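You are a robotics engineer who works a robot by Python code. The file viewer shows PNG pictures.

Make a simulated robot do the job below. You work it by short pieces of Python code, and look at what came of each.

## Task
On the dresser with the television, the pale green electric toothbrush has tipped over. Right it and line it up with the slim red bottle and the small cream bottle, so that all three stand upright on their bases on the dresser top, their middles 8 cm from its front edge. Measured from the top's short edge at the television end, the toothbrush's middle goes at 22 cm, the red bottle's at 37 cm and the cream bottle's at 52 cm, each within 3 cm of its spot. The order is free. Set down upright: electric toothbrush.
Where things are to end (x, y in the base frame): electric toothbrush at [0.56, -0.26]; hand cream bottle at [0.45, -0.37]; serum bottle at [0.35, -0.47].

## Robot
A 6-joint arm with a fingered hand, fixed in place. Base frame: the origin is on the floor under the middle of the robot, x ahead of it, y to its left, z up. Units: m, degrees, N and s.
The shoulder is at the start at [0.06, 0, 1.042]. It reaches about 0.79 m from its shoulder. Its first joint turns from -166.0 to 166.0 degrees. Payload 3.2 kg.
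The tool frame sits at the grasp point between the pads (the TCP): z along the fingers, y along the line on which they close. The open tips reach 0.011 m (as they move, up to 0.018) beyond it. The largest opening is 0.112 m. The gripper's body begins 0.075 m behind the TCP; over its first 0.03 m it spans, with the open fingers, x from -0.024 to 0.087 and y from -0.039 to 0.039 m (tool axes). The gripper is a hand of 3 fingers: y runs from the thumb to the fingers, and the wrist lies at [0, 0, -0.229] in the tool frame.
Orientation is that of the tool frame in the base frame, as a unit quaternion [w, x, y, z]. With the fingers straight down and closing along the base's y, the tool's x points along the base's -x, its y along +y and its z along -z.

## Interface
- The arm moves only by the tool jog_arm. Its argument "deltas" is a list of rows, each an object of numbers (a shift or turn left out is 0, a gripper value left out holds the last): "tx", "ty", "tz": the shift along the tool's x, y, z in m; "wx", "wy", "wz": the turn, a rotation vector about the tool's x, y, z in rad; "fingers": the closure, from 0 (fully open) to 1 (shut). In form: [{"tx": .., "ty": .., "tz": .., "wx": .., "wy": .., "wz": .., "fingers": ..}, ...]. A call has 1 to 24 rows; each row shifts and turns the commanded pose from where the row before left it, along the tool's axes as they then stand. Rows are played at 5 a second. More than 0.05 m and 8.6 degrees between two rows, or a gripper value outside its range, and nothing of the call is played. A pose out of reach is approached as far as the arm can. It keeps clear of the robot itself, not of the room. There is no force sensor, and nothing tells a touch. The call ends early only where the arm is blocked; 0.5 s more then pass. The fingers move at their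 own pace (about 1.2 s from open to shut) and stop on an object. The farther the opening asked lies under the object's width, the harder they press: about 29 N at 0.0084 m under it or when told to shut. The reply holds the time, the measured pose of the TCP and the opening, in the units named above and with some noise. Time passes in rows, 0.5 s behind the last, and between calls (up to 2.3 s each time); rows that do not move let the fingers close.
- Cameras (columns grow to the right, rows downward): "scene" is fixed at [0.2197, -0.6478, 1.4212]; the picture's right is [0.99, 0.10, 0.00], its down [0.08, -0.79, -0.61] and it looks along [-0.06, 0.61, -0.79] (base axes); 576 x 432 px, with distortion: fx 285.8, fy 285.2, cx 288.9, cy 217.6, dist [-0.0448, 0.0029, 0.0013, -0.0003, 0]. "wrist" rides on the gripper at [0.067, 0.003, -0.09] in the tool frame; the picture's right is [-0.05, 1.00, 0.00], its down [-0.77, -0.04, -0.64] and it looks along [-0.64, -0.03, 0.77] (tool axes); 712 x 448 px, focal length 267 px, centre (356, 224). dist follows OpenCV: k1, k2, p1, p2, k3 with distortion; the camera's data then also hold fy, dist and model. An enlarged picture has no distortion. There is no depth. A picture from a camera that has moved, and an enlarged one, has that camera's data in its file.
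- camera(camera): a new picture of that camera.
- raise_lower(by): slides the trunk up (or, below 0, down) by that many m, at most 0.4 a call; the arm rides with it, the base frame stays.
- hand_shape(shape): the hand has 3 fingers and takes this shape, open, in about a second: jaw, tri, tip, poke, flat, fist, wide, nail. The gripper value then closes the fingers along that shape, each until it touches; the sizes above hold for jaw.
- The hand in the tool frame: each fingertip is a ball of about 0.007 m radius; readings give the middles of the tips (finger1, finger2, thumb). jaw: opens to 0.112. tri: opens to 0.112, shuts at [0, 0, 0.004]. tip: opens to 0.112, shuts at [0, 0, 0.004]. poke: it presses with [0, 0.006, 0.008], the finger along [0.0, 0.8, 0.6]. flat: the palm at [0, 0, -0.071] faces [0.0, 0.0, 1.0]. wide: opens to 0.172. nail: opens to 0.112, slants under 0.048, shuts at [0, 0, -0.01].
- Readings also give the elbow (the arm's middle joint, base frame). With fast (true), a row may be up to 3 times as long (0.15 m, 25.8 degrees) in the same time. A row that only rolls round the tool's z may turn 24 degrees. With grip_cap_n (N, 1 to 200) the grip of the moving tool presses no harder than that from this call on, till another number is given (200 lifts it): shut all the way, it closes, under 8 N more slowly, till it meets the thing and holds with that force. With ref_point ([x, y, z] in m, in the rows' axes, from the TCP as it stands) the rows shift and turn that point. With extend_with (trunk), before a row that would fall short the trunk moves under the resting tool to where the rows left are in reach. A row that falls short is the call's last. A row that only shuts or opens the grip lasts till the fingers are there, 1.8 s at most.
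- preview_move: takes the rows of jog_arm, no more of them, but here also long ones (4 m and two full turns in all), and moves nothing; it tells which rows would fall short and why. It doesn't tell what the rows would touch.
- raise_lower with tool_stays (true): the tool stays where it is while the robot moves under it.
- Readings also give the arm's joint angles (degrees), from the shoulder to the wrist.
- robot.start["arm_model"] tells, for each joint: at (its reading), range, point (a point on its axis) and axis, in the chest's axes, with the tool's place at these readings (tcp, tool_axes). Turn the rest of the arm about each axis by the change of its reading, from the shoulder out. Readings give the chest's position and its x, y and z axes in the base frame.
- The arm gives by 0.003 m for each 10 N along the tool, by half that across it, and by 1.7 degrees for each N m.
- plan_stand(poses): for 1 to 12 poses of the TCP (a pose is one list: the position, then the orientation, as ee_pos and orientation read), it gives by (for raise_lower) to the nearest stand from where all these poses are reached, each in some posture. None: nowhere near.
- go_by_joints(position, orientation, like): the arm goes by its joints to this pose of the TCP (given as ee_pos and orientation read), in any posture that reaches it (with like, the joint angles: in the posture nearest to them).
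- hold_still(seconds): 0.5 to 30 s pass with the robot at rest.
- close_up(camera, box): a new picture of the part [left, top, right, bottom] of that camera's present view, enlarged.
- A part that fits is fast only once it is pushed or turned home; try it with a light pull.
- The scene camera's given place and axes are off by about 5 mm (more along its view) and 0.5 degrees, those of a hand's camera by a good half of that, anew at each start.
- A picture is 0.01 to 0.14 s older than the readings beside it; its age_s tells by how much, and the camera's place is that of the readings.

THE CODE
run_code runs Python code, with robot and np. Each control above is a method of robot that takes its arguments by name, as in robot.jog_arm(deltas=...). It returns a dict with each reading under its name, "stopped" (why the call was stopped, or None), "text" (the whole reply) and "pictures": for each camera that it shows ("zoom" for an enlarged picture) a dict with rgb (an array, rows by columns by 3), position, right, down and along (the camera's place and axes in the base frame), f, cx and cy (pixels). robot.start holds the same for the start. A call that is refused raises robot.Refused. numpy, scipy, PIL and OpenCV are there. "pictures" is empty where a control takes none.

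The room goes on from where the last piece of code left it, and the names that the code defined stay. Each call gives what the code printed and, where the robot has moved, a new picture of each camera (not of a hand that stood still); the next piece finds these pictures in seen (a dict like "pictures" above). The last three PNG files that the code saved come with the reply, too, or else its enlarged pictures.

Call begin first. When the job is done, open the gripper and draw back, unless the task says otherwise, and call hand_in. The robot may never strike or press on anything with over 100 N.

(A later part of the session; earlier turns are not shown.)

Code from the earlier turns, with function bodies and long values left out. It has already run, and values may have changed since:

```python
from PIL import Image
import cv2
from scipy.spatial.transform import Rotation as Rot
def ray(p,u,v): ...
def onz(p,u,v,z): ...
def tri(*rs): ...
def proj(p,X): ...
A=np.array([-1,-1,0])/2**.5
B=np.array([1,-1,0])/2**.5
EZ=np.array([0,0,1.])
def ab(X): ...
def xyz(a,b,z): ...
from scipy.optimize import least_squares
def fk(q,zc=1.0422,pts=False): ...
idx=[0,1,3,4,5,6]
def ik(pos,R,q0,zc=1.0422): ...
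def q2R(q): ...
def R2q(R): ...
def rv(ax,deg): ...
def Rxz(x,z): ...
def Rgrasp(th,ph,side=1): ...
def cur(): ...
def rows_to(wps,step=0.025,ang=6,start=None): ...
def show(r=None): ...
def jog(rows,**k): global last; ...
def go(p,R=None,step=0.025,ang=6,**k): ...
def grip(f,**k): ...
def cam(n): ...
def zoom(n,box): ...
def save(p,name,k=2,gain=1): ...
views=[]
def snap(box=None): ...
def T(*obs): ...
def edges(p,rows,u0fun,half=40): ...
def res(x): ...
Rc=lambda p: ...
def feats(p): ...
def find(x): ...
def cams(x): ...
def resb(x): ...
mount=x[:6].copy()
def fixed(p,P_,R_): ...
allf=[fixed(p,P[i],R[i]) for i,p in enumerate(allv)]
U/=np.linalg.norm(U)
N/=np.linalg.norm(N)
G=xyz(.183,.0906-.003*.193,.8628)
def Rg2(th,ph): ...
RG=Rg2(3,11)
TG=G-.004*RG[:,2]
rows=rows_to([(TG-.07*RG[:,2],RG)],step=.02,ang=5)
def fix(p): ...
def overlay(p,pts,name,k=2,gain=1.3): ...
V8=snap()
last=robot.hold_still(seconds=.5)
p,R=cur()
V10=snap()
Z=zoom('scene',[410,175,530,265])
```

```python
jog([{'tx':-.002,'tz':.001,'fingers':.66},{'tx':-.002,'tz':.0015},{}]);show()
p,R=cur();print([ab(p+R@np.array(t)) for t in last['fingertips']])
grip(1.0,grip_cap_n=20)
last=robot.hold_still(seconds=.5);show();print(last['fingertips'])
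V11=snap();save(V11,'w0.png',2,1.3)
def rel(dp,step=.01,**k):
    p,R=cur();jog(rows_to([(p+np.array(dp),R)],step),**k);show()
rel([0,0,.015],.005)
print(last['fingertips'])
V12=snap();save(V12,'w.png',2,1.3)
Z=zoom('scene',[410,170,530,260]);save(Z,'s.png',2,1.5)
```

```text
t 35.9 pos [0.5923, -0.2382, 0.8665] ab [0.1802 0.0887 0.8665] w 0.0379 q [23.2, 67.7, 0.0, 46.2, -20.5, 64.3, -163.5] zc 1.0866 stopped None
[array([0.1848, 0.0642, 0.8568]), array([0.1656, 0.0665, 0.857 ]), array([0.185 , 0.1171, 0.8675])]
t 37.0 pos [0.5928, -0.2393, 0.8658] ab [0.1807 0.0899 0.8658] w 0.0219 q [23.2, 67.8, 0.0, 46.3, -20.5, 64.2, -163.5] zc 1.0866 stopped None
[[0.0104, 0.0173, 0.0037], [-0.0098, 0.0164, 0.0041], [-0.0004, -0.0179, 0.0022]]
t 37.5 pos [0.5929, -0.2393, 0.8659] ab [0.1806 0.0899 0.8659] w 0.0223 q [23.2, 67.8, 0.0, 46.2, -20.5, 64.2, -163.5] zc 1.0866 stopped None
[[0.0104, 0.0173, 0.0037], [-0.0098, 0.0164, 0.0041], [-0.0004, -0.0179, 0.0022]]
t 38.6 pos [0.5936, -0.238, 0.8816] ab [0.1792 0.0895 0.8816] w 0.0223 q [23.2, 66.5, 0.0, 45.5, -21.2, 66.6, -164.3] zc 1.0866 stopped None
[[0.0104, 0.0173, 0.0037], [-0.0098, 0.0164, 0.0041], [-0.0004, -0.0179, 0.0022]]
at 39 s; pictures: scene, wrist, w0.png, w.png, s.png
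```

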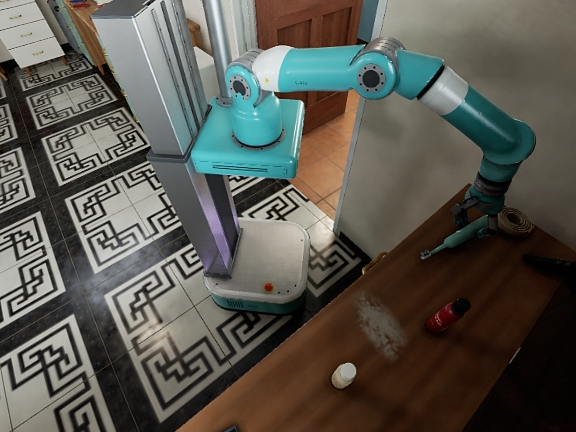

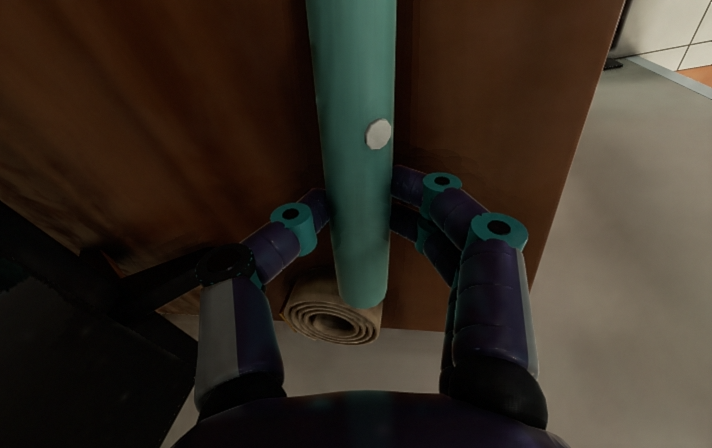

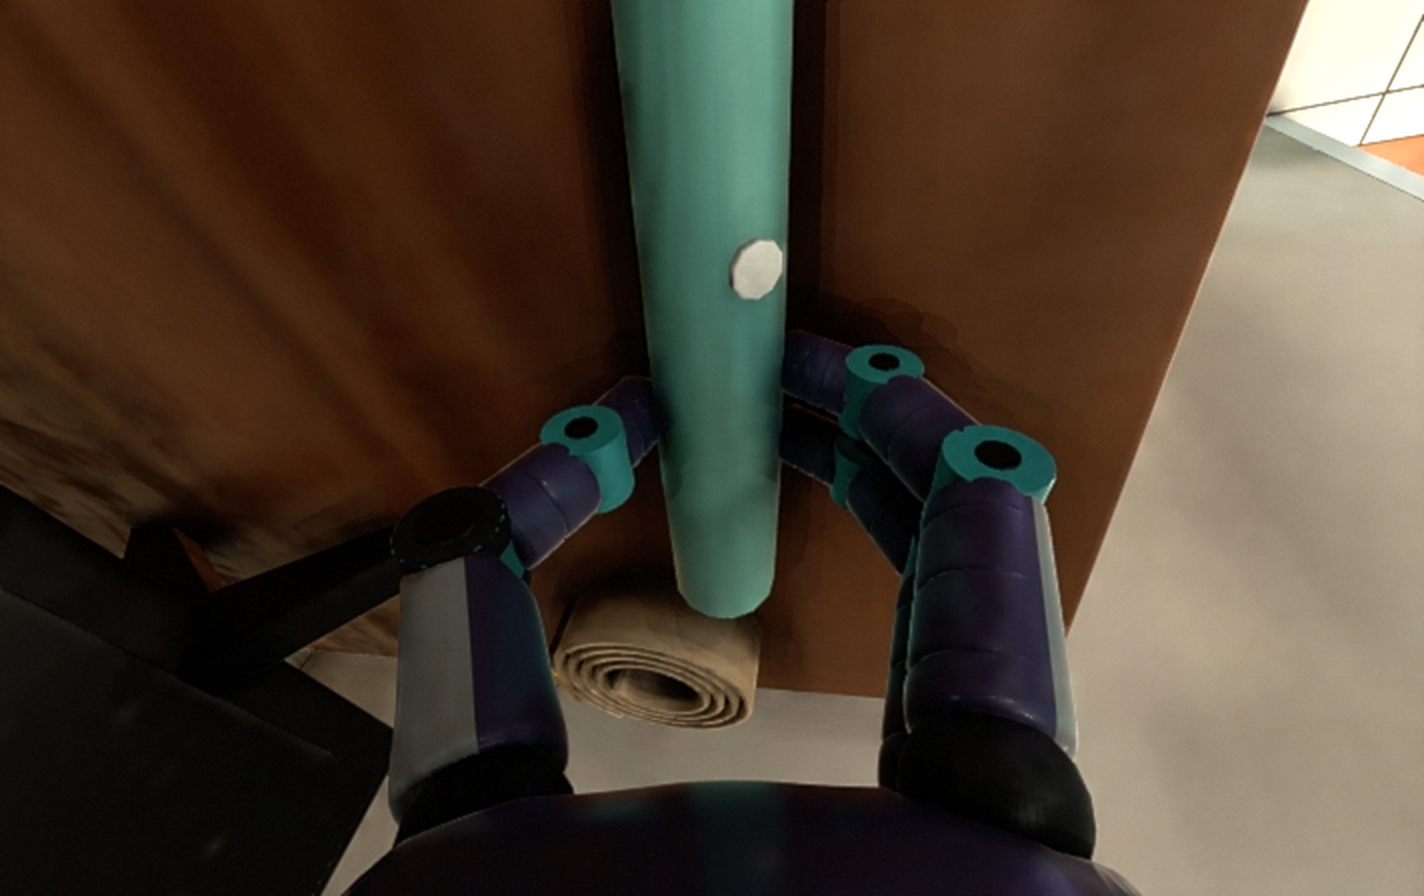

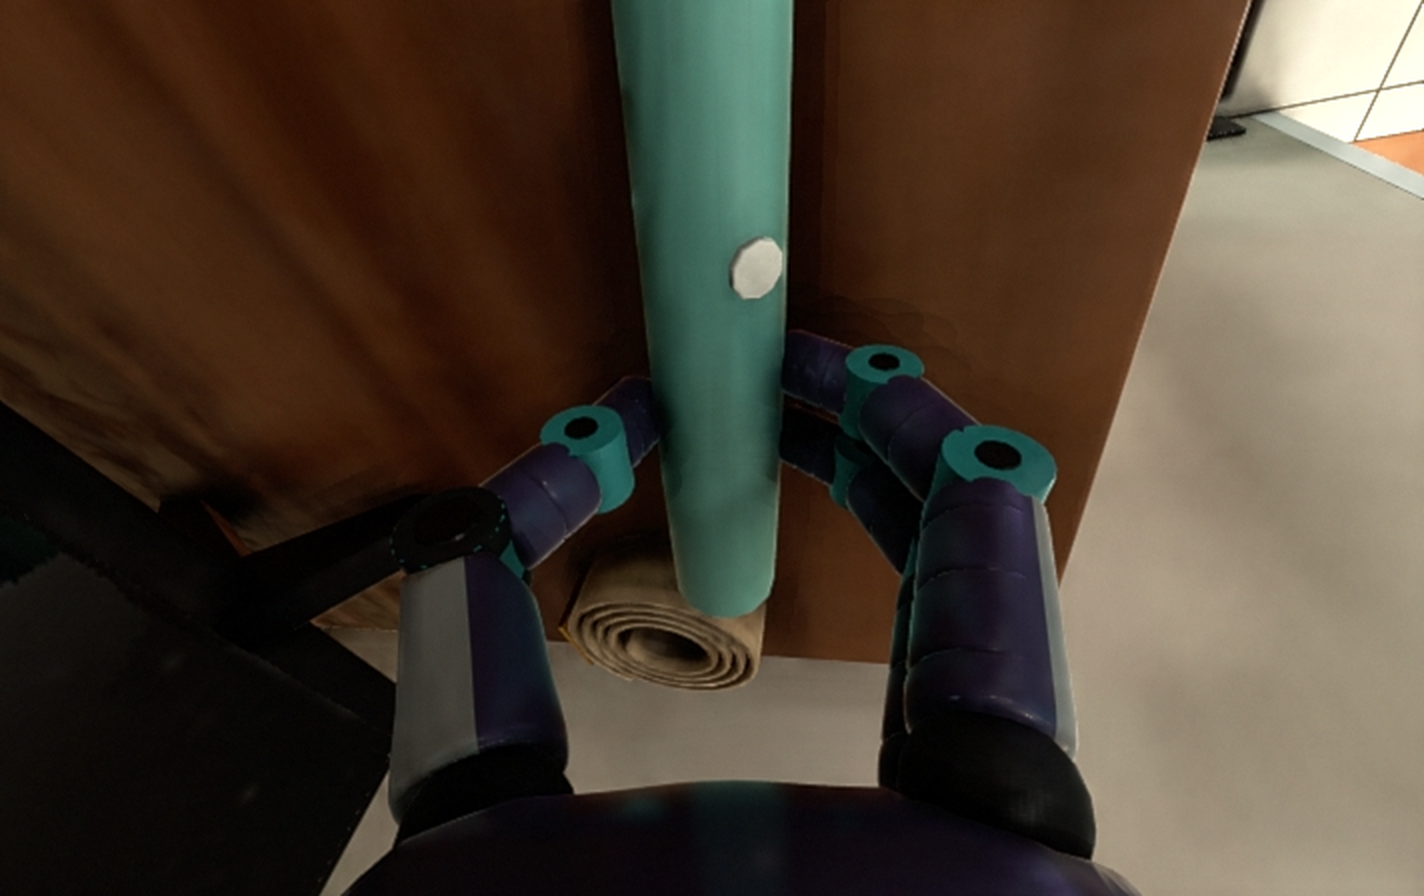

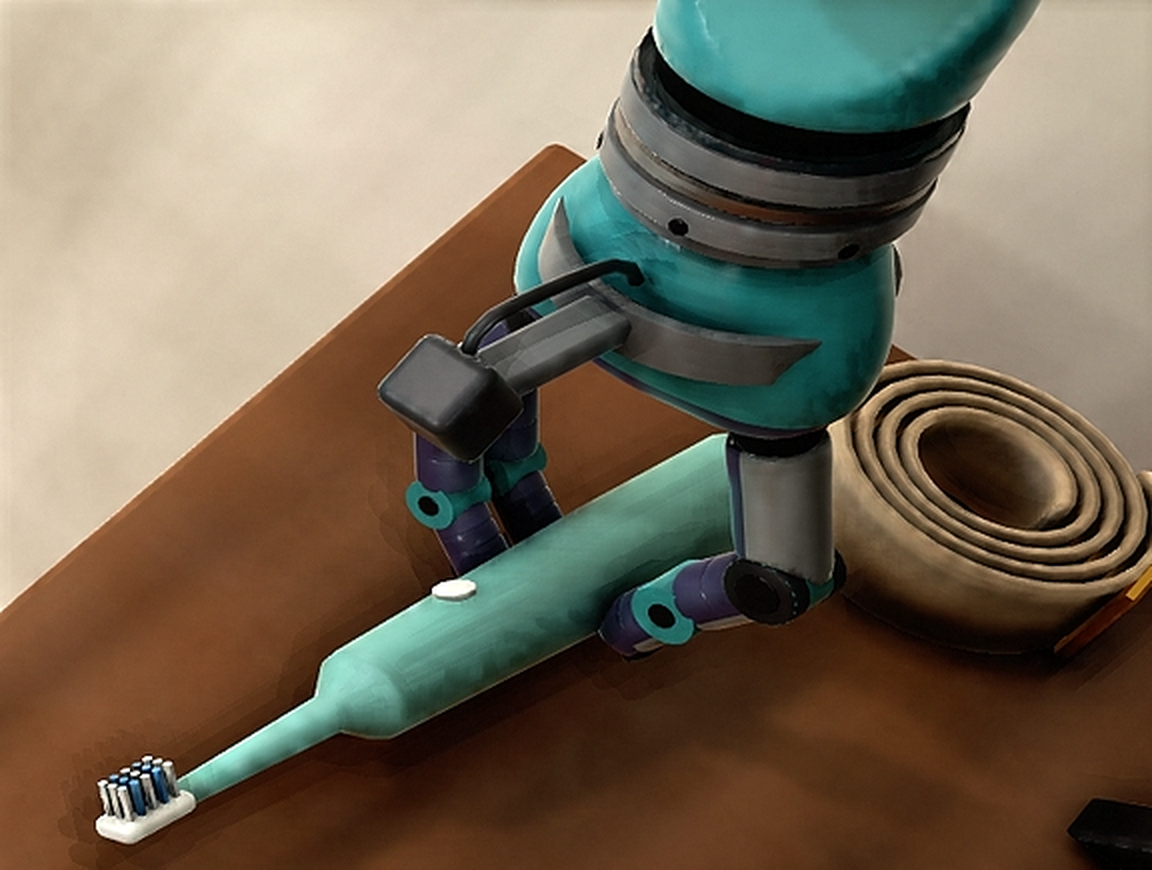

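```python
def toolcam(p):
    # camera in the tool frame (mean mount)
    return fixed(p,MT,MR)
MT=np.mean([v['tool'][1].T@(fix(v)['position']-v['tool'][0]) for v in views],0)
MR=Rot.from_matrix([v['tool'][1].T@Rc(fix(v)) for v in views]).mean().as_matrix()
def fit_tool(p,rows,rad=.0139,tap=-.011):
    e=edges(p,rows,lambda v:np.interp(v,[0,300],[352,363]),half=70);pc=toolcam(p)
    def rs(x):
        P=np.array([0,x[0],x[1]]);d=np.array([1,x[2],x[3]]);d/=np.linalg.norm(d);o=[]
        for v,l,r_ in e:
            for u in (l,r_):
                c,dr=ray(pc,u,v);n=np.cross(dr,d);n/=np.linalg.norm(n)
                t=np.linalg.lstsq(np.c_[d,-dr],c-P,rcond=None)[0][0]
                o.append(abs((c-P)@n)-(rad+tap*t))
        return np.array(o)
    f=least_squares(rs,[0,.004,0,-.05],loss='soft_l1',f_scale=.0002)
    print('y,z',f.x[:2],'slopes deg',np.degrees(f.x[2:]),'rms',np.std(f.fun));return f.x
rws=list(range(12,105,4))+list(range(245,282,3))
for v in (V10,V11,V12): xx=fit_tool(v,rws)
p,R=V10['tool'];print('expected in V10',R.T@(G-p),np.degrees(R.T@U))
def Rplace(yaw,pit):
    d=rv(EZ,yaw)@B;return Rxz(EZ,d*np.cos(np.radians(pit))-EZ*np.sin(np.radians(pit)))
def check(wps,n=8,zc=None):
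    zc=zc or last['chest position'][2]
    p,R=cur();q=np.array(last['joint angles'])
    for p1,R1 in wps:
        w=Rot.from_matrix(R.T@R1).as_rotvec()
        for t in np.linspace(0,1,n+1)[1:]:
            pp=p+(p1-p)*t;RR=R@Rot.from_rotvec(w*t).as_matrix();q,e=ik(pp,RR,q,zc)
            P=fk(q,zc,True)[2]
            print(q[idx].round(0),round(e,3),'tcp',ab(pp).round(3),'wrist',ab(P[5]).round(3),'elbow',ab(P[3]).round(2))
        print();p,R=p1,R1
p,R=cur()
wps=[(xyz(.19,.08,.95),R),(xyz(.22,.08,.965),Rplace(-20,3))]
check(wps)
```

```text
y,z [0.0004 0.0099] slopes deg [0.2269 2.2687] rms 0.00015803939650089024
y,z [0.0001 0.0069] slopes deg [0.4426 1.7715] rms 0.00015797833529456847
y,z [0.0002 0.0066] slopes deg [0.4356 2.154 ] rms 0.00013605348697923072
expected in V10 [-0.0027  0.0007  0.0059] [57.2129 -0.0575 -3.0795]
[  23.   65.   47.  -22.   67. -164.] 0.0 tcp [0.181 0.088 0.89 ] wrist [0.187 0.043 1.114] elbow [ 0.28 -0.19  1.18]
[  23.   64.   47.  -22.   67. -164.] 0.0 tcp [0.182 0.087 0.899] wrist [0.188 0.042 1.123] elbow [ 0.28 -0.2   1.19]
[  23.   63.   48.  -22.   68. -165.] 0.0 tcp [0.183 0.086 0.907] wrist [0.19  0.04  1.131] elbow [ 0.28 -0.2   1.19]
[  23.   62.   49.  -22.   69. -165.] 0.0 tcp [0.185 0.085 0.916] wrist [0.191 0.039 1.14 ] elbow [ 0.29 -0.2   1.2 ]
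[  23.   60.   49.  -22.   70. -165.] 0.0 tcp [0.186 0.084 0.924] wrist [0.192 0.038 1.148] elbow [ 0.29 -0.2   1.2 ]
[  23.   59.   49.  -23.   71. -166.] 0.0 tcp [0.187 0.082 0.933] wrist [0.194 0.037 1.157] elbow [ 0.29 -0.2   1.21]
[  24.   58.   50.  -23.   72. -166.] 0.0 tcp [0.189 0.081 0.941] wrist [0.195 0.036 1.165] elbow [ 0.29 -0.21  1.21]
[  24.   57.   50.  -23.   73. -167.] 0.0 tcp [0.19 0.08 0.95] wrist [0.196 0.034 1.174] elbow [ 0.29 -0.21  1.22]

[  20.   56.   54.  -35.   70. -164.] 0.0 tcp [0.194 0.08  0.952] wrist [0.165 0.014 1.169] elbow [ 0.28 -0.22  1.23]
[  16.   54.   60.  -48.   66. -159.] 0.0 tcp [0.197 0.08  0.954] wrist [ 0.137 -0.009  1.156] elbow [ 0.26 -0.23  1.23]
[  12.   54.   66.  -63.   64. -153.] 0.0 tcp [0.201 0.08  0.956] wrist [ 0.117 -0.034  1.135] elbow [ 0.25 -0.24  1.23]
[   9.   53.   73.  -78.   64. -147.] 0.0 tcp [0.205 0.08  0.958] wrist [ 0.104 -0.059  1.108] elbow [ 0.24 -0.25  1.24]
[   7.   54.   80.  -95.   66. -140.] 0.0 tcp [0.209 0.08  0.959] wrist [ 0.1   -0.083  1.077] elbow [ 0.23 -0.25  1.23]
[   6.   55.   86. -112.   71. -136.] 0.0 tcp [0.212 0.08  0.961] wrist [ 0.105 -0.104  1.044] elbow [ 0.22 -0.25  1.23]
[   6.   57.   92. -129.   79. -134.] 0.0 tcp [0.216 0.08  0.963] wrist [ 0.119 -0.122  1.01 ] elbow [ 0.22 -0.25  1.22]
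[   8.   60.   97. -146.   90. -136.] 0.0 tcp [0.22  0.08  0.965] wrist [ 0.142 -0.135  0.977] elbow [ 0.22 -0.24  1.21]
at 39 s; pictures: none, as the robot has not moved
```

```python
jog(rows_to(wps[:1],step=.012));show()
jog(rows_to([(xyz(.22,.08,.965),Rplace(-20,2.5))],step=.02,ang=4));show()
last=robot.hold_still(seconds=.6);show()
V13=snap();xx=fit_tool(V13,rws);save(V13,'w.png',2,1.3)
print(cur()[1])
Z13=zoom('scene',[400,130,560,270]);save(Z13,'s.png',2,1.5)
```

```text
t 40.2 pos [0.5782, -0.2403, 0.9518] ab [0.1917 0.0803 0.9518] w 0.0223 q [23.9, 56.9, 0.0, 49.9, -23.0, 72.9, -167.5] zc 1.0866 stopped None
t 46.6 pos [0.5584, -0.2604, 0.9651] ab [0.2199 0.0805 0.9651] w 0.0223 q [7.5, 60.5, 0.0, 96.9, -146.5, 90.4, -136.3] zc 1.0866 stopped None
t 47.2 pos [0.5586, -0.2604, 0.965] ab [0.2198 0.0806 0.965 ] w 0.0223 q [7.5, 60.5, 0.0, 96.9, -146.5, 90.4, -136.3] zc 1.0866 stopped None
y,z [-0.0003  0.0039] slopes deg [ 0.1462 -2.0384] rms 0.0016355848411362126
[[ 0.018  -0.9049  0.4251]
 [-0.0349 -0.4255 -0.9043]
 [ 0.9992  0.0015 -0.0392]]
at 47 s; pictures: scene, wrist, w.png, s.png
```

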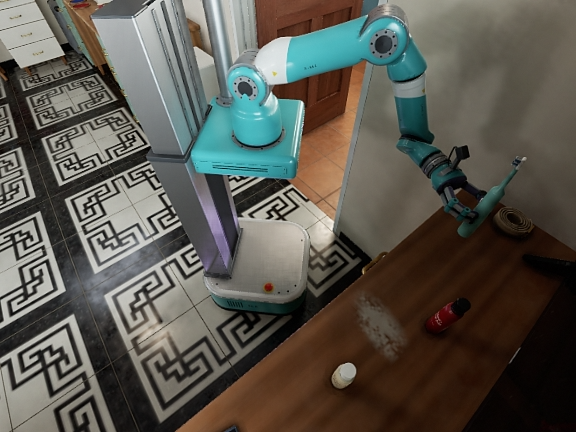

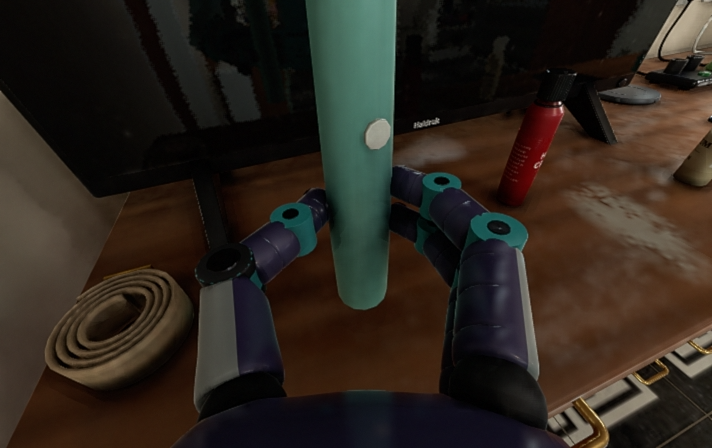

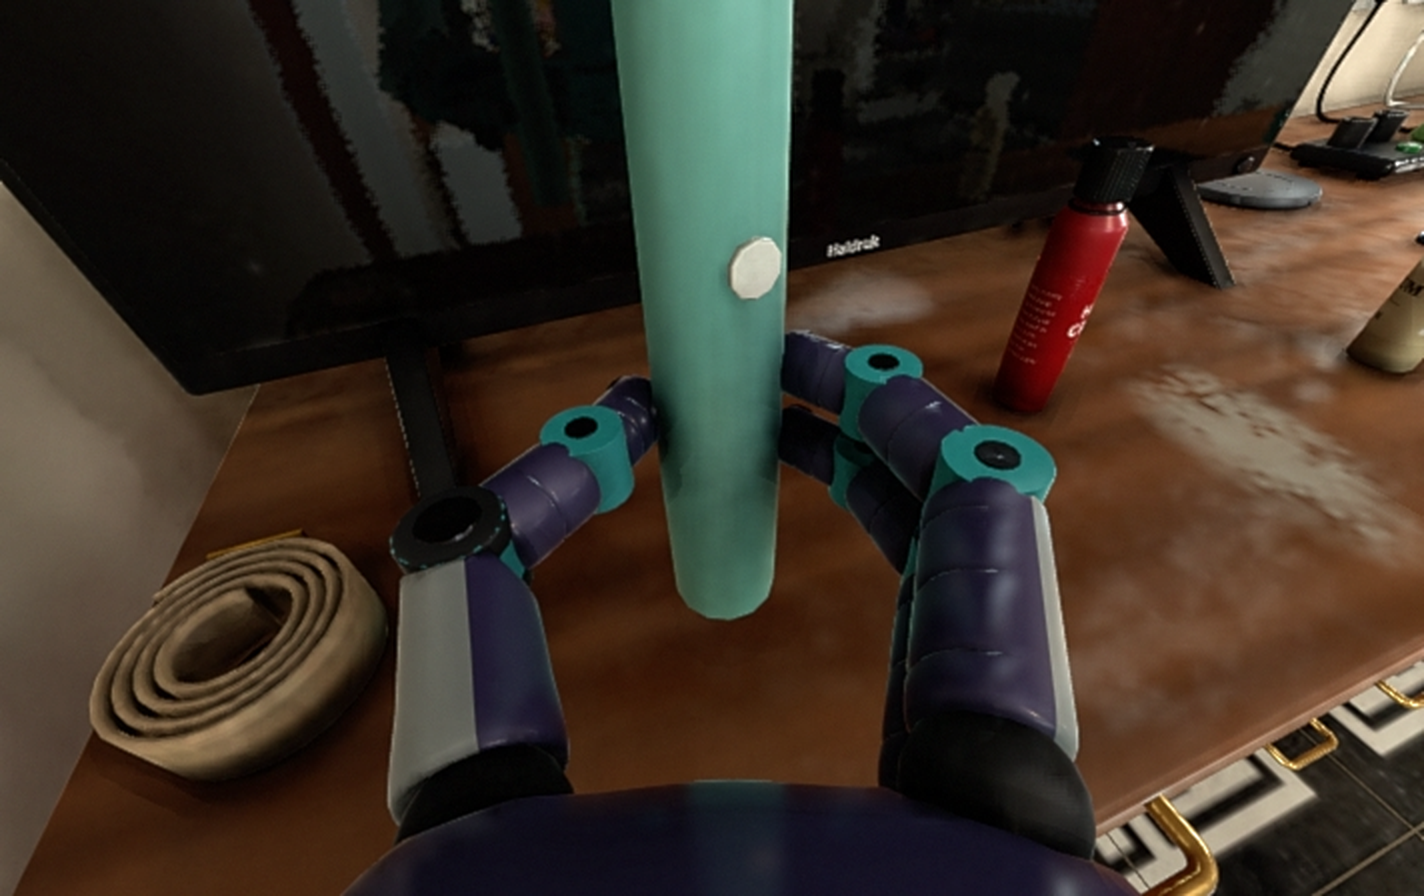

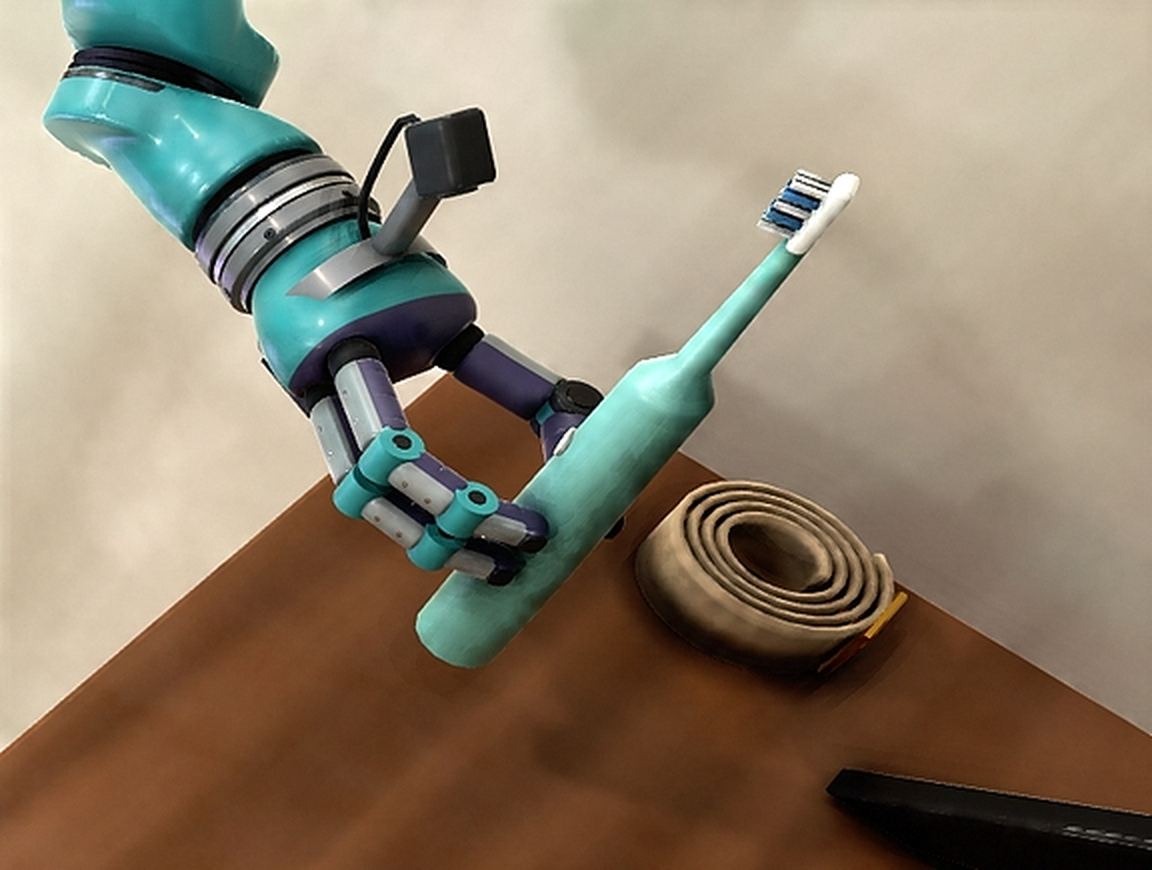

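```python
def plane(p,pts):
    D=np.array([ray(p,u,v)[1] for u,v in pts]);n=np.linalg.svd(D)[2][-1];return n*np.sign(n@p['right'])
def green_edges(p,rows,u0,half):
    im=p['rgb'].astype(float);g=(im[...,1]-im[...,0])/(im[...,1]+im[...,0]+10);o=[]
    for v in rows:
        c=int(u0(v));m=g[v]>.03
        if not m[c]: continue
        l=c
        while m[l-1] and l>c-half: l-=1
        r_=c
        while m[r_+1] and r_<c+half: r_+=1
        o.append((v,l-.5,r_+.5))
    return np.array(o)
e=green_edges(Z13,range(130,330,4),lambda v:np.interp(v,[124,318],[395,228]),45);print(e)
e2=edges(V12,rws,lambda v:np.interp(v,[0,300],[352,363]),half=70)
pc=toolcam(V12)
nl=plane(pc,e2[:,[1,0]]);nr=plane(pc,e2[:,[2,0]]);p,R=cur();nw=R@(nl+nr)/2;print('wrist plane',nw)
```

```text
[[130.  380.5 399.5]
 [134.  376.5 396.5]
 [138.  372.5 392.5]
 [142.  369.5 389.5]
 [146.  365.5 386.5]
 [150.  361.5 383.5]
 [154.  358.5 380.5]
 [158.  354.5 377.5]
 [162.  350.5 373.5]
 [166.  346.5 370.5]
 [170.  343.5 367.5]
 [174.  339.5 364.5]
 [178.  327.5 360.5]
 [182.  316.5 357.5]
 [186.  312.5 355.5]
 [190.  308.5 355.5]
 [194.  305.5 355.5]
 [198.  299.5 356.5]
 [202.  296.5 356.5]
 [206.  294.5 353.5]
 [210.  289.5 350.5]
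 [214.  286.5 346.5]
 [218.  284.5 343.5]
 [222.  282.5 339.5]
 [226.  278.5 335.5]
 [230.  273.5 332.5]
 [234.  270.5 328.5]
 [238.  267.5 325.5]
 [242.  263.5 321.5]
 [246.  260.5 318.5]
 [250.  256.5 315.5]
 [254.  258.5 312.5]
 [258.  267.5 309.5]
 [262.  269.5 305.5]
 [266.  271.5 302.5]
 [278.  252.5 290.5]
 [282.  256.5 287.5]
 [294.  219.5 276.5]
 [298.  215.5 272.5]
 [302.  212.5 268.5]
 [306.  209.5 266.5]
 [310.  207.5 261.5]
 [314.  207.5 258.5]
 [318.  208.5 253.5]
 [322.  211.5 249.5]
 [326.  215.5 245.5]]
wrist plane [-0.8917 -0.4329 -0.007 ]
at 47 s; pictures: none, as the robot has not moved
```

```python
sel=e[np.isin(e[:,0],[134,138,142,146,150,154,158,162,166,170,210,214,230,234,238,242,246,250,294,298,302,306])]
mid=np.array([ray(Z13,l,v)[1]+ray(Z13,r_,v)[1] for v,l,r_ in sel]);ns=np.linalg.svd(mid)[2][-1]
ax=np.cross(ns,nw);ax*=np.sign(ax[2])/np.linalg.norm(ax);print('axis',ax,'deg',np.degrees(ax[:2]),'in tool',np.degrees(R.T@ax))
# base: near rim point seen at (362,309) in wrist picture
pc=toolcam(V13);o,d=ray(pc,362,309)
for zr in (-.006,-.008,-.010): print(zr,o+d*(zr-o[2])/d[2])
# from table-lying fit
pg,Rg_=V11['tool'];print('base in tool',Rg_.T@(G-U*.065-pg))
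print('base top pt',T((allf[5],592,181),(allf[6],821,187),(allf[7],703,346),(fix(V8),724,456),(fix(V10),726,618)))
```

```text
axis [-0.0042 -0.0076  1.    ] deg [-0.2382 -0.434 ] in tool [57.2603  0.4847 -1.9575]
-0.006 [-0.0664 -0.0008 -0.006 ]
-0.008 [-0.0633 -0.0007 -0.008 ]
-0.01 [-0.0602 -0.0007 -0.01  ]
base in tool [-0.0624  0.0001  0.0065]
base top pt (array([0.1188, 0.0996, 0.8758]), array([0.0023, 0.0025, 0.0007, 0.0004, 0.0012]))
at 47 s; pictures: none, as the robot has not moved
```

```python
p,R=cur()
rel([-.001,.004,0.918-p[2]],.01)
def button(pv):
    im=pv['rgb'].astype(float)[110:160,355:400];m=(im[...,0]>.9*im[...,1])&(im.min(2)>.55*im[...,0].max())
    ys,xs=np.nonzero(m);return xs.mean()+355,ys.mean()+110,len(xs)
def probe():
    global last
    last=robot.hold_still(seconds=.5);v=snap();R=cur()[1]
    print('z',last['ee_pos'],'pitch',np.degrees(R[2,2]).round(2),'roll',np.degrees(R[2,1]).round(2),'button',np.round(button(v),2),last['gripper_width']);return v
probe()
for i in range(3):
    p,R=cur();jog(rows_to([(p-[0,0,.002],R)]));v=probe()
save(v,'w.png',2,1.3)
Z=zoom('scene',[420,180,520,270]);save(Z,'s.png',2,1.5)
```

```text
t 48.6 pos [0.5575, -0.2548, 0.9159] ab [0.2166 0.0759 0.9159] w 0.0223 q [7.0, 68.2, 0.0, 93.1, -147.6, 92.6, -133.7] zc 1.0866 stopped None
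z [0.5577, -0.2546, 0.9157] pitch -2.81 roll -0.04 button [377.61 133.79 571.  ] 0.0223
z [0.5578, -0.2563, 0.9156] pitch -2.81 roll -0.04 button [377.59 133.79 568.  ] 0.0223
z [0.5574, -0.2556, 0.9135] pitch -2.63 roll -0.06 button [377.21 133.51 583.  ] 0.0223
z [0.5575, -0.2553, 0.9131] pitch -2.49 roll -0.14 button [376.21 132.74 584.  ] 0.0223
at 52 s; pictures: scene, wrist, w.png, s.png
```

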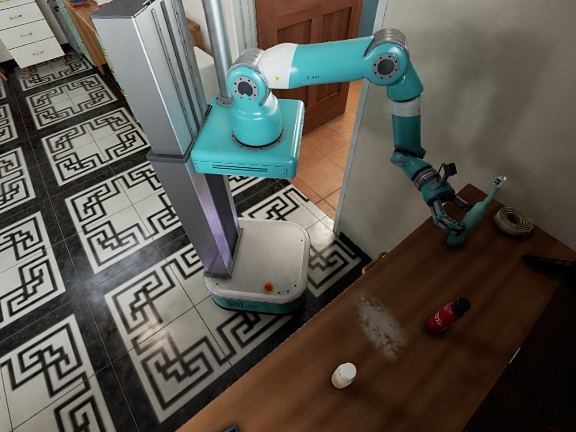

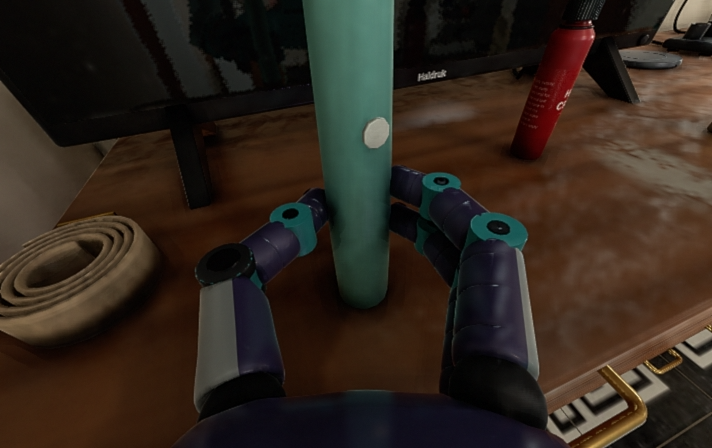

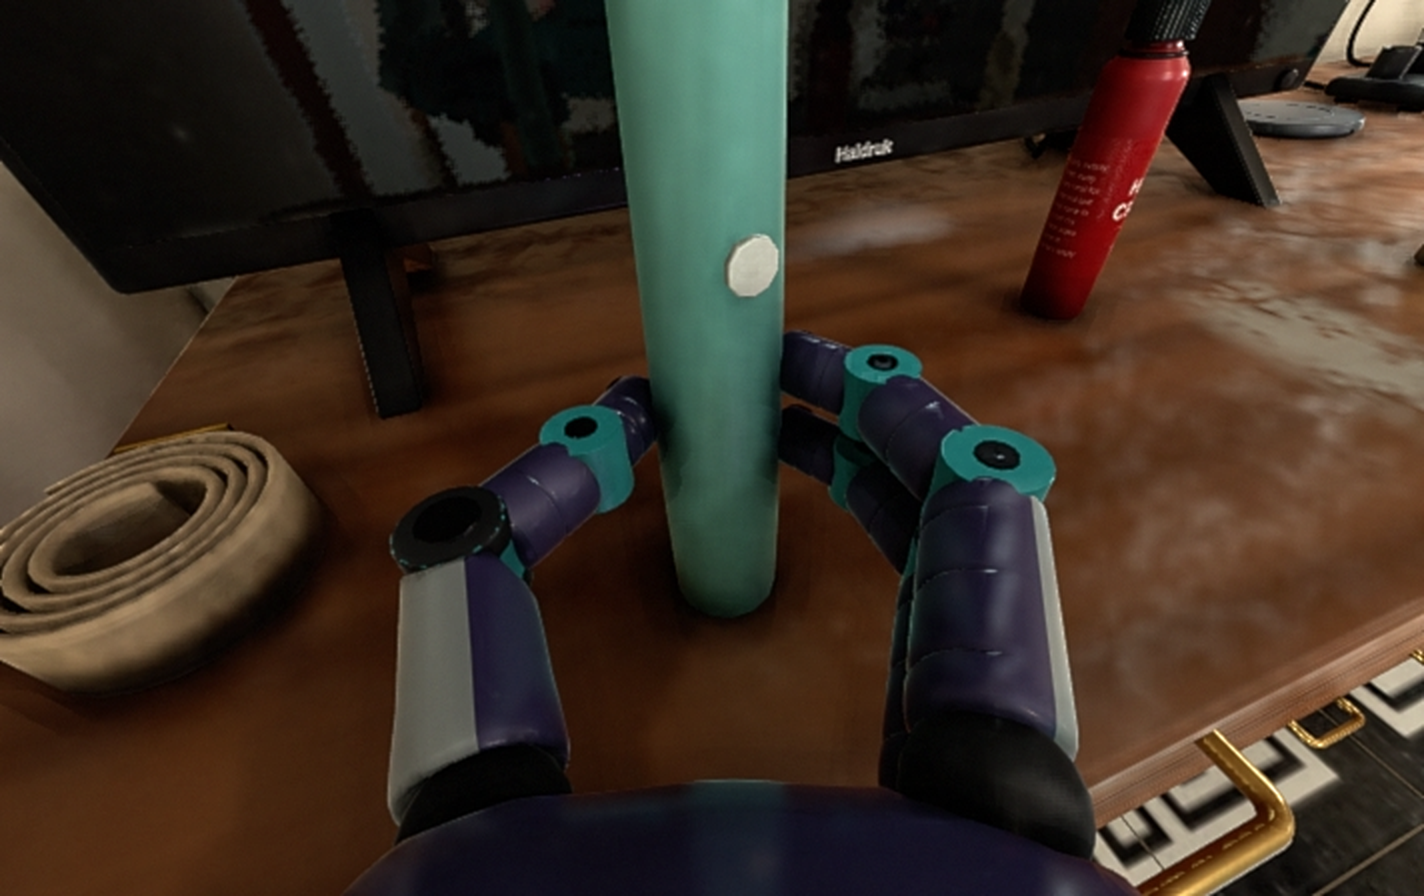

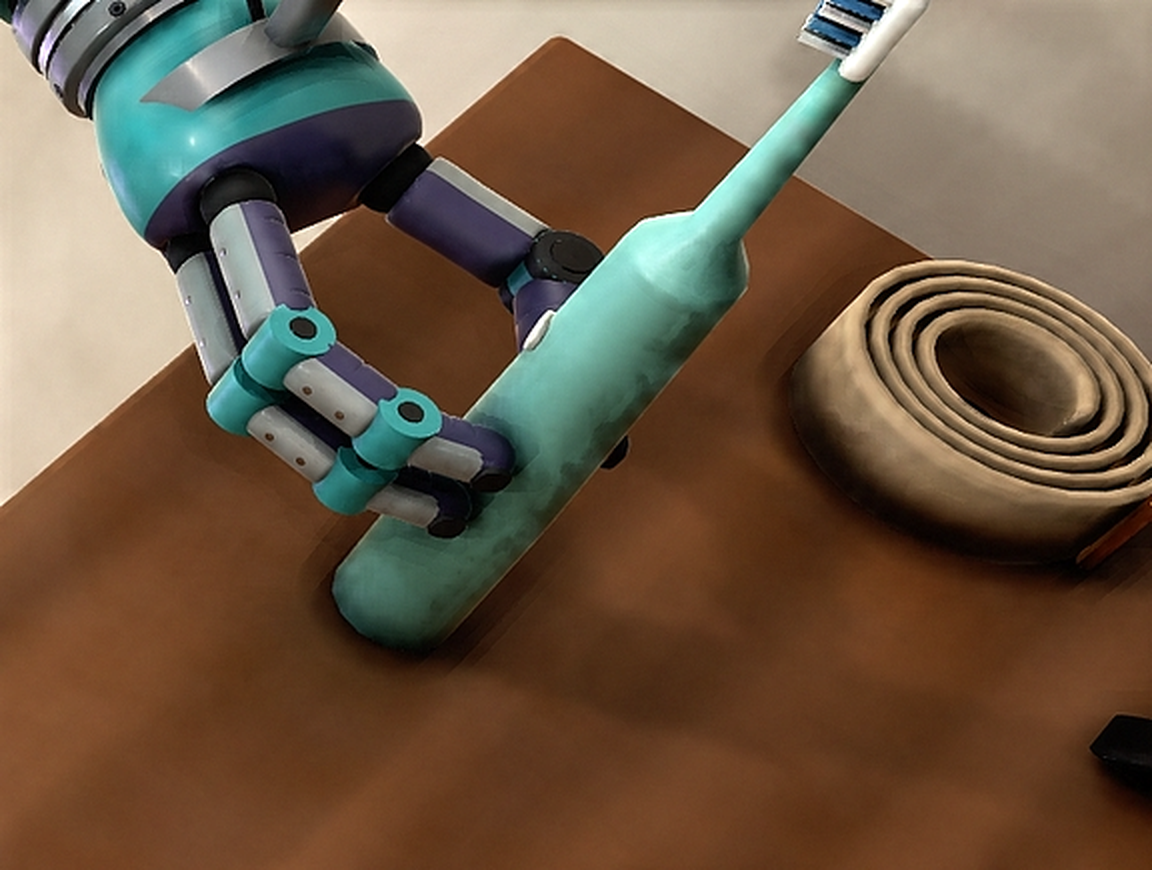

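```python
jog([{'tx':.0005},{}]+[{'fingers':f} for f in (.84,.81,.78,.75,.72,.68,.62)]);show()
last=robot.hold_still(seconds=1);v=snap();print(button(v))
jog([{'fingers':f} for f in (.5,.35,.2)]);show()
v=snap();print(button(v))
Z=zoom('scene',[420,170,520,260]);save(Z,'s.png',2,1.5)
```

```text
t 54.5 pos [0.5572, -0.2561, 0.9118] ab [0.2177 0.0766 0.9118] w 0.0427 q [6.9, 69.0, 0.0, 92.5, -147.6, 92.7, -133.6] zc 1.0866 stopped None
(np.float64(373.0790774299835), np.float64(127.92421746293246), 607)
t 57.7 pos [0.5572, -0.2561, 0.9117] ab [0.2177 0.0766 0.9117] w 0.0882 q [6.9, 69.0, 0.0, 92.5, -147.6, 92.7, -133.6] zc 1.0866 stopped None
(np.float64(373.0), np.float64(127.92857142857143), 616)
at 58 s; pictures: scene, wrist, s.png
```

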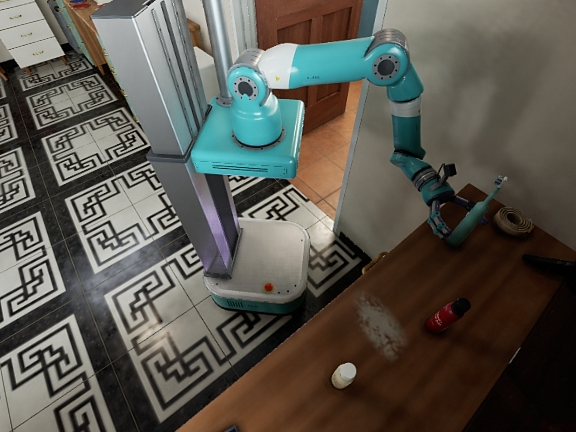

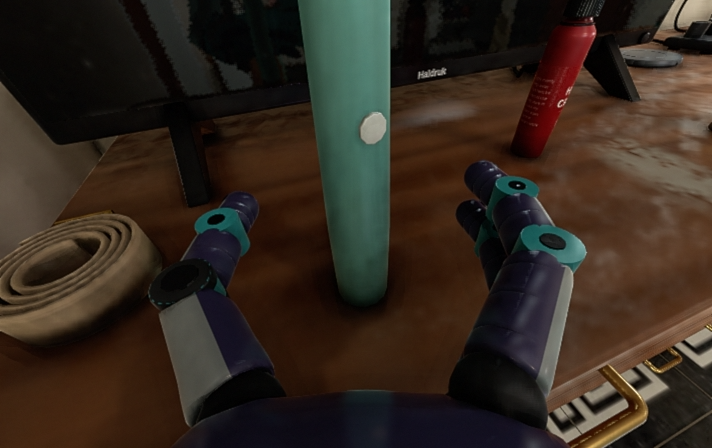

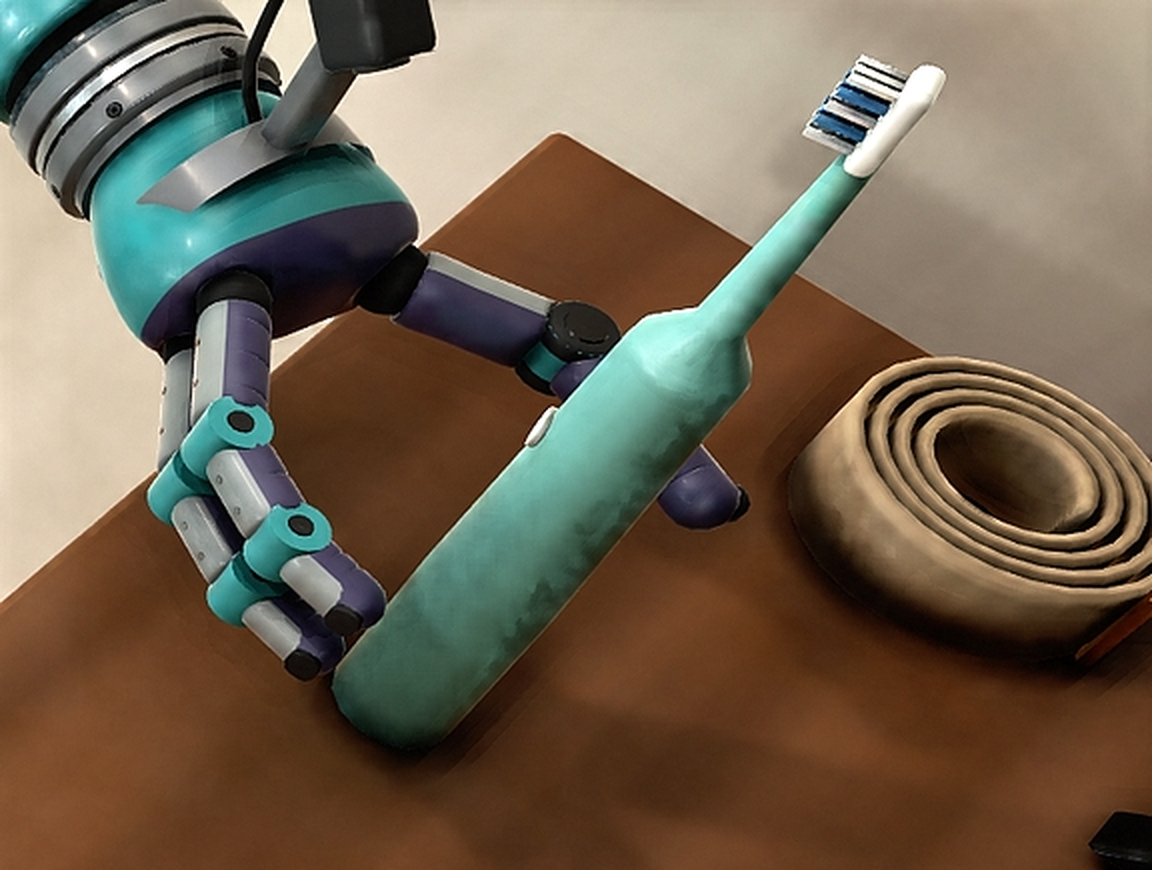

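```python
p,R=cur()
jog(rows_to([(p-R[:,2]*.03+EZ*.005,R),(p-R[:,2]*.08+EZ*.05,R)],step=.012));show()
V14=snap();save(V14,'w.png',2,1.3)
for n,(a,b,z) in dict(red=(.415,.163,.92),redT=(.37,.08,.92),cream=(.625,.113,.895),creamT=(.52,.08,.895)).items():
  for yaw in (0,-15,-30):
    for pit in (10,20):
      o=[]
      for seed in ([40,60,0,100,-150,80,-130],[40,60,0,100,40,-80,110]):
        q,e_=ik(xyz(a,b,z),Rplace(yaw,pit),seed,1.0866);o.append((q[idx].round(0),round(e_,3)))
      print(n,yaw,pit,*o)
```

```text
t 59.9 pos [0.5244, -0.183, 0.9653] ab [0.1892 0.0017 0.9653] w 0.0882 q [-3.6, 56.8, 0.0, 107.7, -140.1, 98.0, -134.4] zc 1.0866 stopped None
red 0 10 (array([  49.,   62.,   99., -204.,   72., -108.]), np.float64(0.0)) (array([ 49.,  62.,  99.,  15., -72., 111.]), np.float64(0.0))
red 0 20 (array([  49.,   57.,   99., -199.,   53., -102.]), np.float64(0.0)) (array([ 49.,  57.,  99.,   9., -53., 106.]), np.float64(0.0))
red -15 10 (array([  41.,   63.,   97., -178.,   71., -118.]), np.float64(0.0)) (array([ 41.,  63.,  96.,  42., -71., 102.]), np.float64(0.0))
red -15 20 (array([  41.,   57.,   97., -169.,   53., -116.]), np.float64(0.0)) (array([ 41.,  57.,  97.,  39., -53.,  93.]), np.float64(0.0))
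red -30 10 (array([  34.,   66.,   87., -151.,   71., -130.]), np.float64(0.0)) (array([ 34.,  66.,  87.,  68., -71.,  90.]), np.float64(0.0))
red -30 20 (array([  34.,   61.,   88., -140.,   56., -132.]), np.float64(0.0)) (array([ 34.,  61.,  88.,  70., -56.,  78.]), np.float64(0.0))
redT 0 10 (array([  42.,   57.,  121., -204.,   93., -118.]), np.float64(0.0)) (array([ 42.,  57., 121.,  31., -93., 118.]), np.float64(0.0))
redT 0 20 (array([  42.,   50.,  121., -196.,   72., -111.]), np.float64(0.0)) (array([ 42.,  50., 121.,  23., -72., 109.]), np.float64(0.0))
redT -15 10 (array([  31.,   58.,  117., -177.,   89., -119.]), np.float64(0.0)) (array([ 32.,  58., 117.,  55., -89., 114.]), np.float64(0.0))
redT -15 20 (array([  32.,   51.,  118., -169.,   70., -116.]), np.float64(0.0)) (array([ 32.,  51., 118.,  50., -70., 103.]), np.float64(0.0))
redT -30 10 (array([  24.,   60.,  107., -151.,   85., -126.]), np.float64(0.0)) (array([ 24.,  60., 107.,  78., -85., 104.]), np.float64(0.0))
redT -30 20 (array([  25.,   53.,  108., -142.,   69., -125.]), np.float64(0.0)) (array([ 25.,  53., 108.,  76., -69.,  93.]), np.float64(0.0))
cream 0 10 (array([  80.,   68.,   89., -240.,   73.,  -96.]), np.float64(0.0)) (array([ 80.,  68.,  89., -19., -73., 124.]), np.float64(0.0))
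cream 0 20 (array([  79.,   63.,   91., -239.,   57.,  -86.]), np.float64(0.0)) (array([ 79.,  63.,  90., -29., -57., 125.]), np.float64(0.0))
cream -15 10 (array([  72.,   66.,   96., -214.,   74., -107.]), np.float64(0.0)) (array([ 72.,  66.,  96.,   8., -74., 115.]), np.float64(0.0))
cream -15 20 (array([  72.,   61.,   97., -210.,   56.,  -99.]), np.float64(0.0)) (array([ 72.,  61.,  97.,   0., -56., 111.]), np.float64(0.0))
cream -30 10 (array([  63.,   66.,   96., -188.,   74., -115.]), np.float64(0.0)) (array([ 63.,  66.,  96.,  34., -74., 107.]), np.float64(0.0))
cream -30 20 (array([  64.,   61.,   97., -181.,   56., -111.]), np.float64(0.0)) (array([ 64.,  61.,  97.,  29., -56.,  99.]), np.float64(0.0))
creamT 0 10 (array([  68.,   63.,  112., -230.,   89., -114.]), np.float64(0.0)) (array([ 68.,  63., 112.,   3., -89., 119.]), np.float64(0.0))
creamT 0 20 (array([  67.,   56.,  113., -224.,   71., -105.]), np.float64(0.0)) (array([ 67.,  56., 113.,  -5., -71., 114.]), np.float64(0.0))
creamT -15 10 (array([  58.,   62.,  114., -205.,   92., -117.]), np.float64(0.0)) (array([ 58.,  62., 114.,  29., -91., 117.]), np.float64(0.0))
creamT -15 20 (array([  58.,   56.,  116., -198.,   72., -110.]), np.float64(0.0)) (array([ 58.,  56., 115.,  22., -72., 110.]), np.float64(0.0))
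creamT -30 10 (array([  48.,   63.,  111., -179.,   89., -119.]), np.float64(0.0)) (array([ 48.,  63., 111.,  53., -89., 113.]), np.float64(0.0))
creamT -30 20 (array([  49.,   56.,  112., -171.,   70., -115.]), np.float64(0.0)) (array([ 49.,  56., 112.,  48., -70., 103.]), np.float64(0.0))
at 60 s; pictures: scene, wrist, w.png
```

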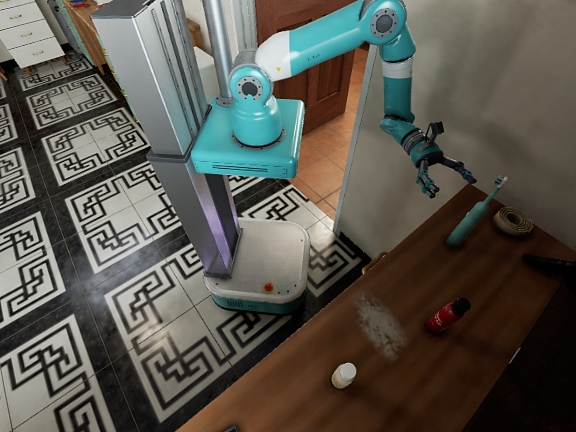

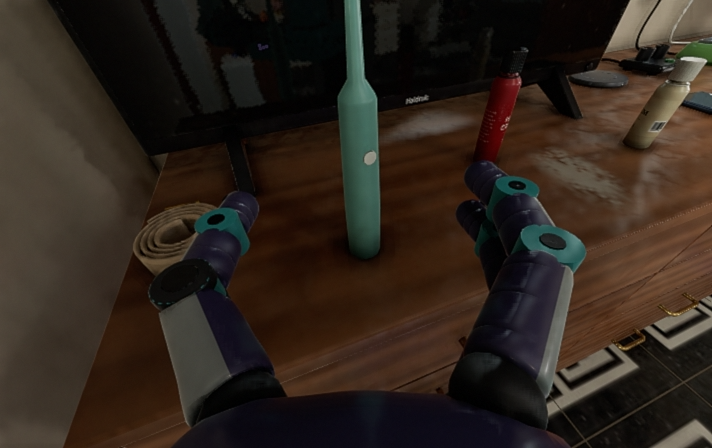

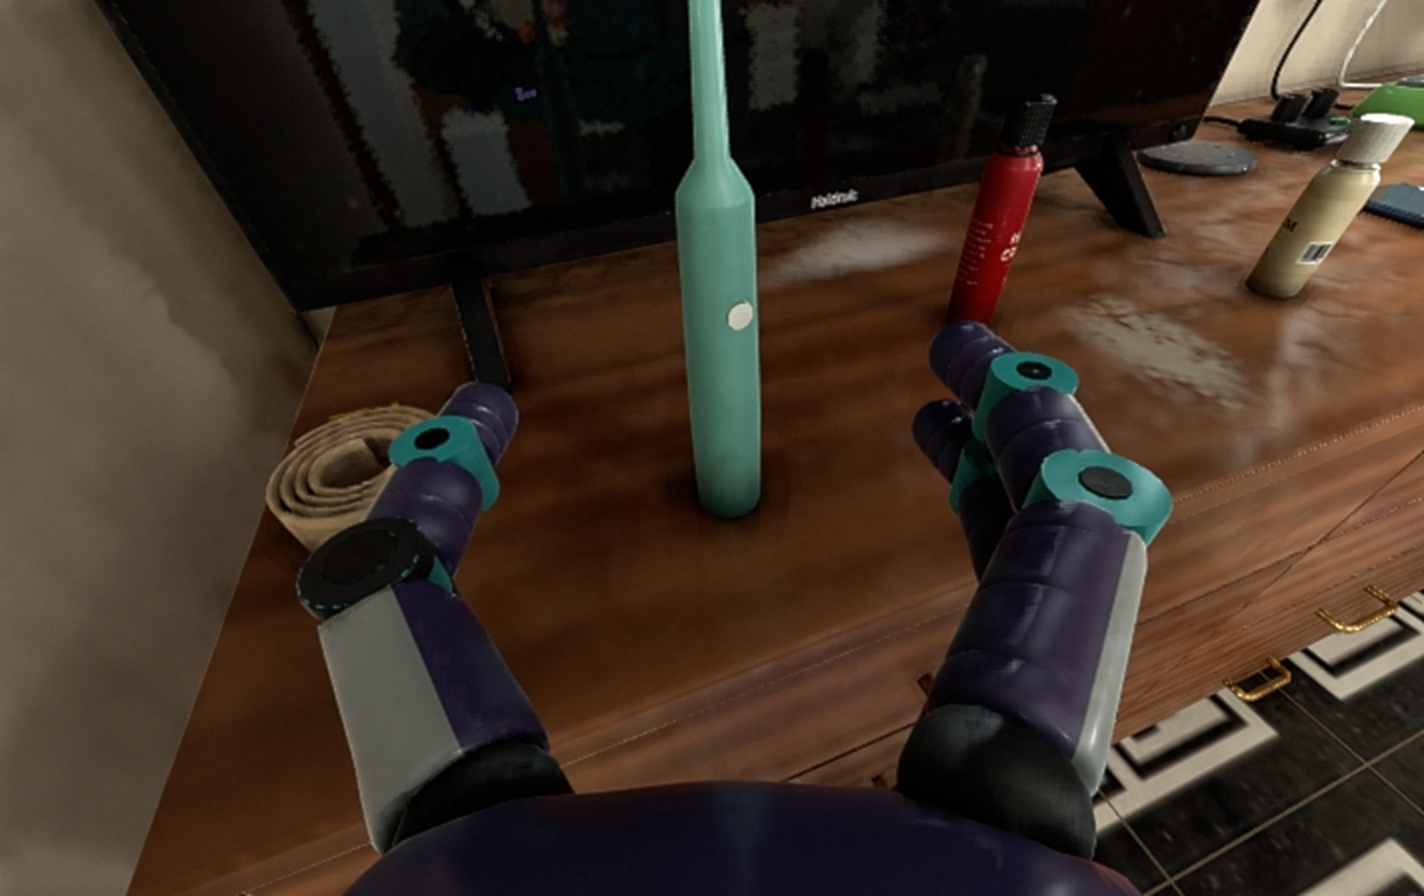

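```python
wps=[(xyz(.20,-.02,1.15),Rplace(-22,5)),(xyz(.42,.0,1.22),Rplace(-40,15))]
check(wps,4)
qa,_=ik(*wps[-1],[20,20,0,110,-100,60,-170],1.0866)
qb,_=ik(xyz(.44,.0,1.22),Rplace(-15,20),[40,20,0,110,40,-40,100],1.0866);print(qa,qb)
for t in np.linspace(0,1,9):
    p_,R_=fk(qa+(qb-qa)*t,1.0866);print(ab(p_),ab(p_+R_@[.087,0,-.09]))
```

```text
[  -4.   48.  112. -137.   96. -138.] 0.0 tcp [ 0.192 -0.004  1.011] wrist [ 0.112 -0.218  1.025] elbow [ 0.2  -0.3   1.26]
[  -5.   40.  114. -134.   93. -143.] 0.0 tcp [ 0.195 -0.009  1.058] wrist [ 0.113 -0.222  1.073] elbow [ 0.22 -0.32  1.29]
[  -5.   32.  115. -130.   91. -150.] 0.0 tcp [ 0.197 -0.015  1.104] wrist [ 0.114 -0.227  1.122] elbow [ 0.25 -0.34  1.32]
[  -6.   25.  113. -126.   89. -158.] 0.0 tcp [ 0.2  -0.02  1.15] wrist [ 0.115 -0.231  1.17 ] elbow [ 0.27 -0.36  1.34]

[   0.   18.  117. -123.   85. -159.] 0.0 tcp [ 0.255 -0.015  1.168] wrist [ 0.154 -0.218  1.197] elbow [ 0.3  -0.37  1.36]
[   7.   13.  118. -119.   79. -162.] 0.0 tcp [ 0.31  -0.01   1.185] wrist [ 0.194 -0.203  1.225] elbow [ 0.33 -0.38  1.37]
[  15.    8.  117. -114.   74. -167.] 0.0 tcp [ 0.365 -0.005  1.202] wrist [ 0.236 -0.187  1.252] elbow [ 0.35 -0.39  1.37]
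[  24.    6.  114. -109.   68. -173.] 0.0 tcp [0.42 0.   1.22] wrist [ 0.278 -0.169  1.279] elbow [ 0.37 -0.4   1.38]

[  23.9743    5.6516    0.      113.6735 -108.7923   67.6944 -173.0366] [ 44.15    -6.6374   0.     123.1293  73.8675 -18.4229  31.707 ]
[ 0.42 -0.    1.22] [ 0.3786 -0.0493  1.3273]
[ 0.4138 -0.0209  1.1597] [ 0.4297 -0.0825  1.2675]
[ 0.3865 -0.0371  1.1204] [ 0.4352 -0.1244  1.1957]
[ 0.351  -0.0415  1.1071] [ 0.39   -0.1555  1.1408]
[ 0.3229 -0.0326  1.1186] [ 0.3174 -0.1571  1.1297]
[ 0.3155 -0.0147  1.1474] [ 0.261  -0.1252  1.1695]
[0.3355 0.0031 1.1818] [ 0.2598 -0.0774  1.2406]
[0.3806 0.0107 1.2093] [ 0.3239 -0.0447  1.3062]
[ 0.44 -0.    1.22] [ 0.4258 -0.0529  1.3325]
at 60 s; pictures: none, as the robot has not moved
```

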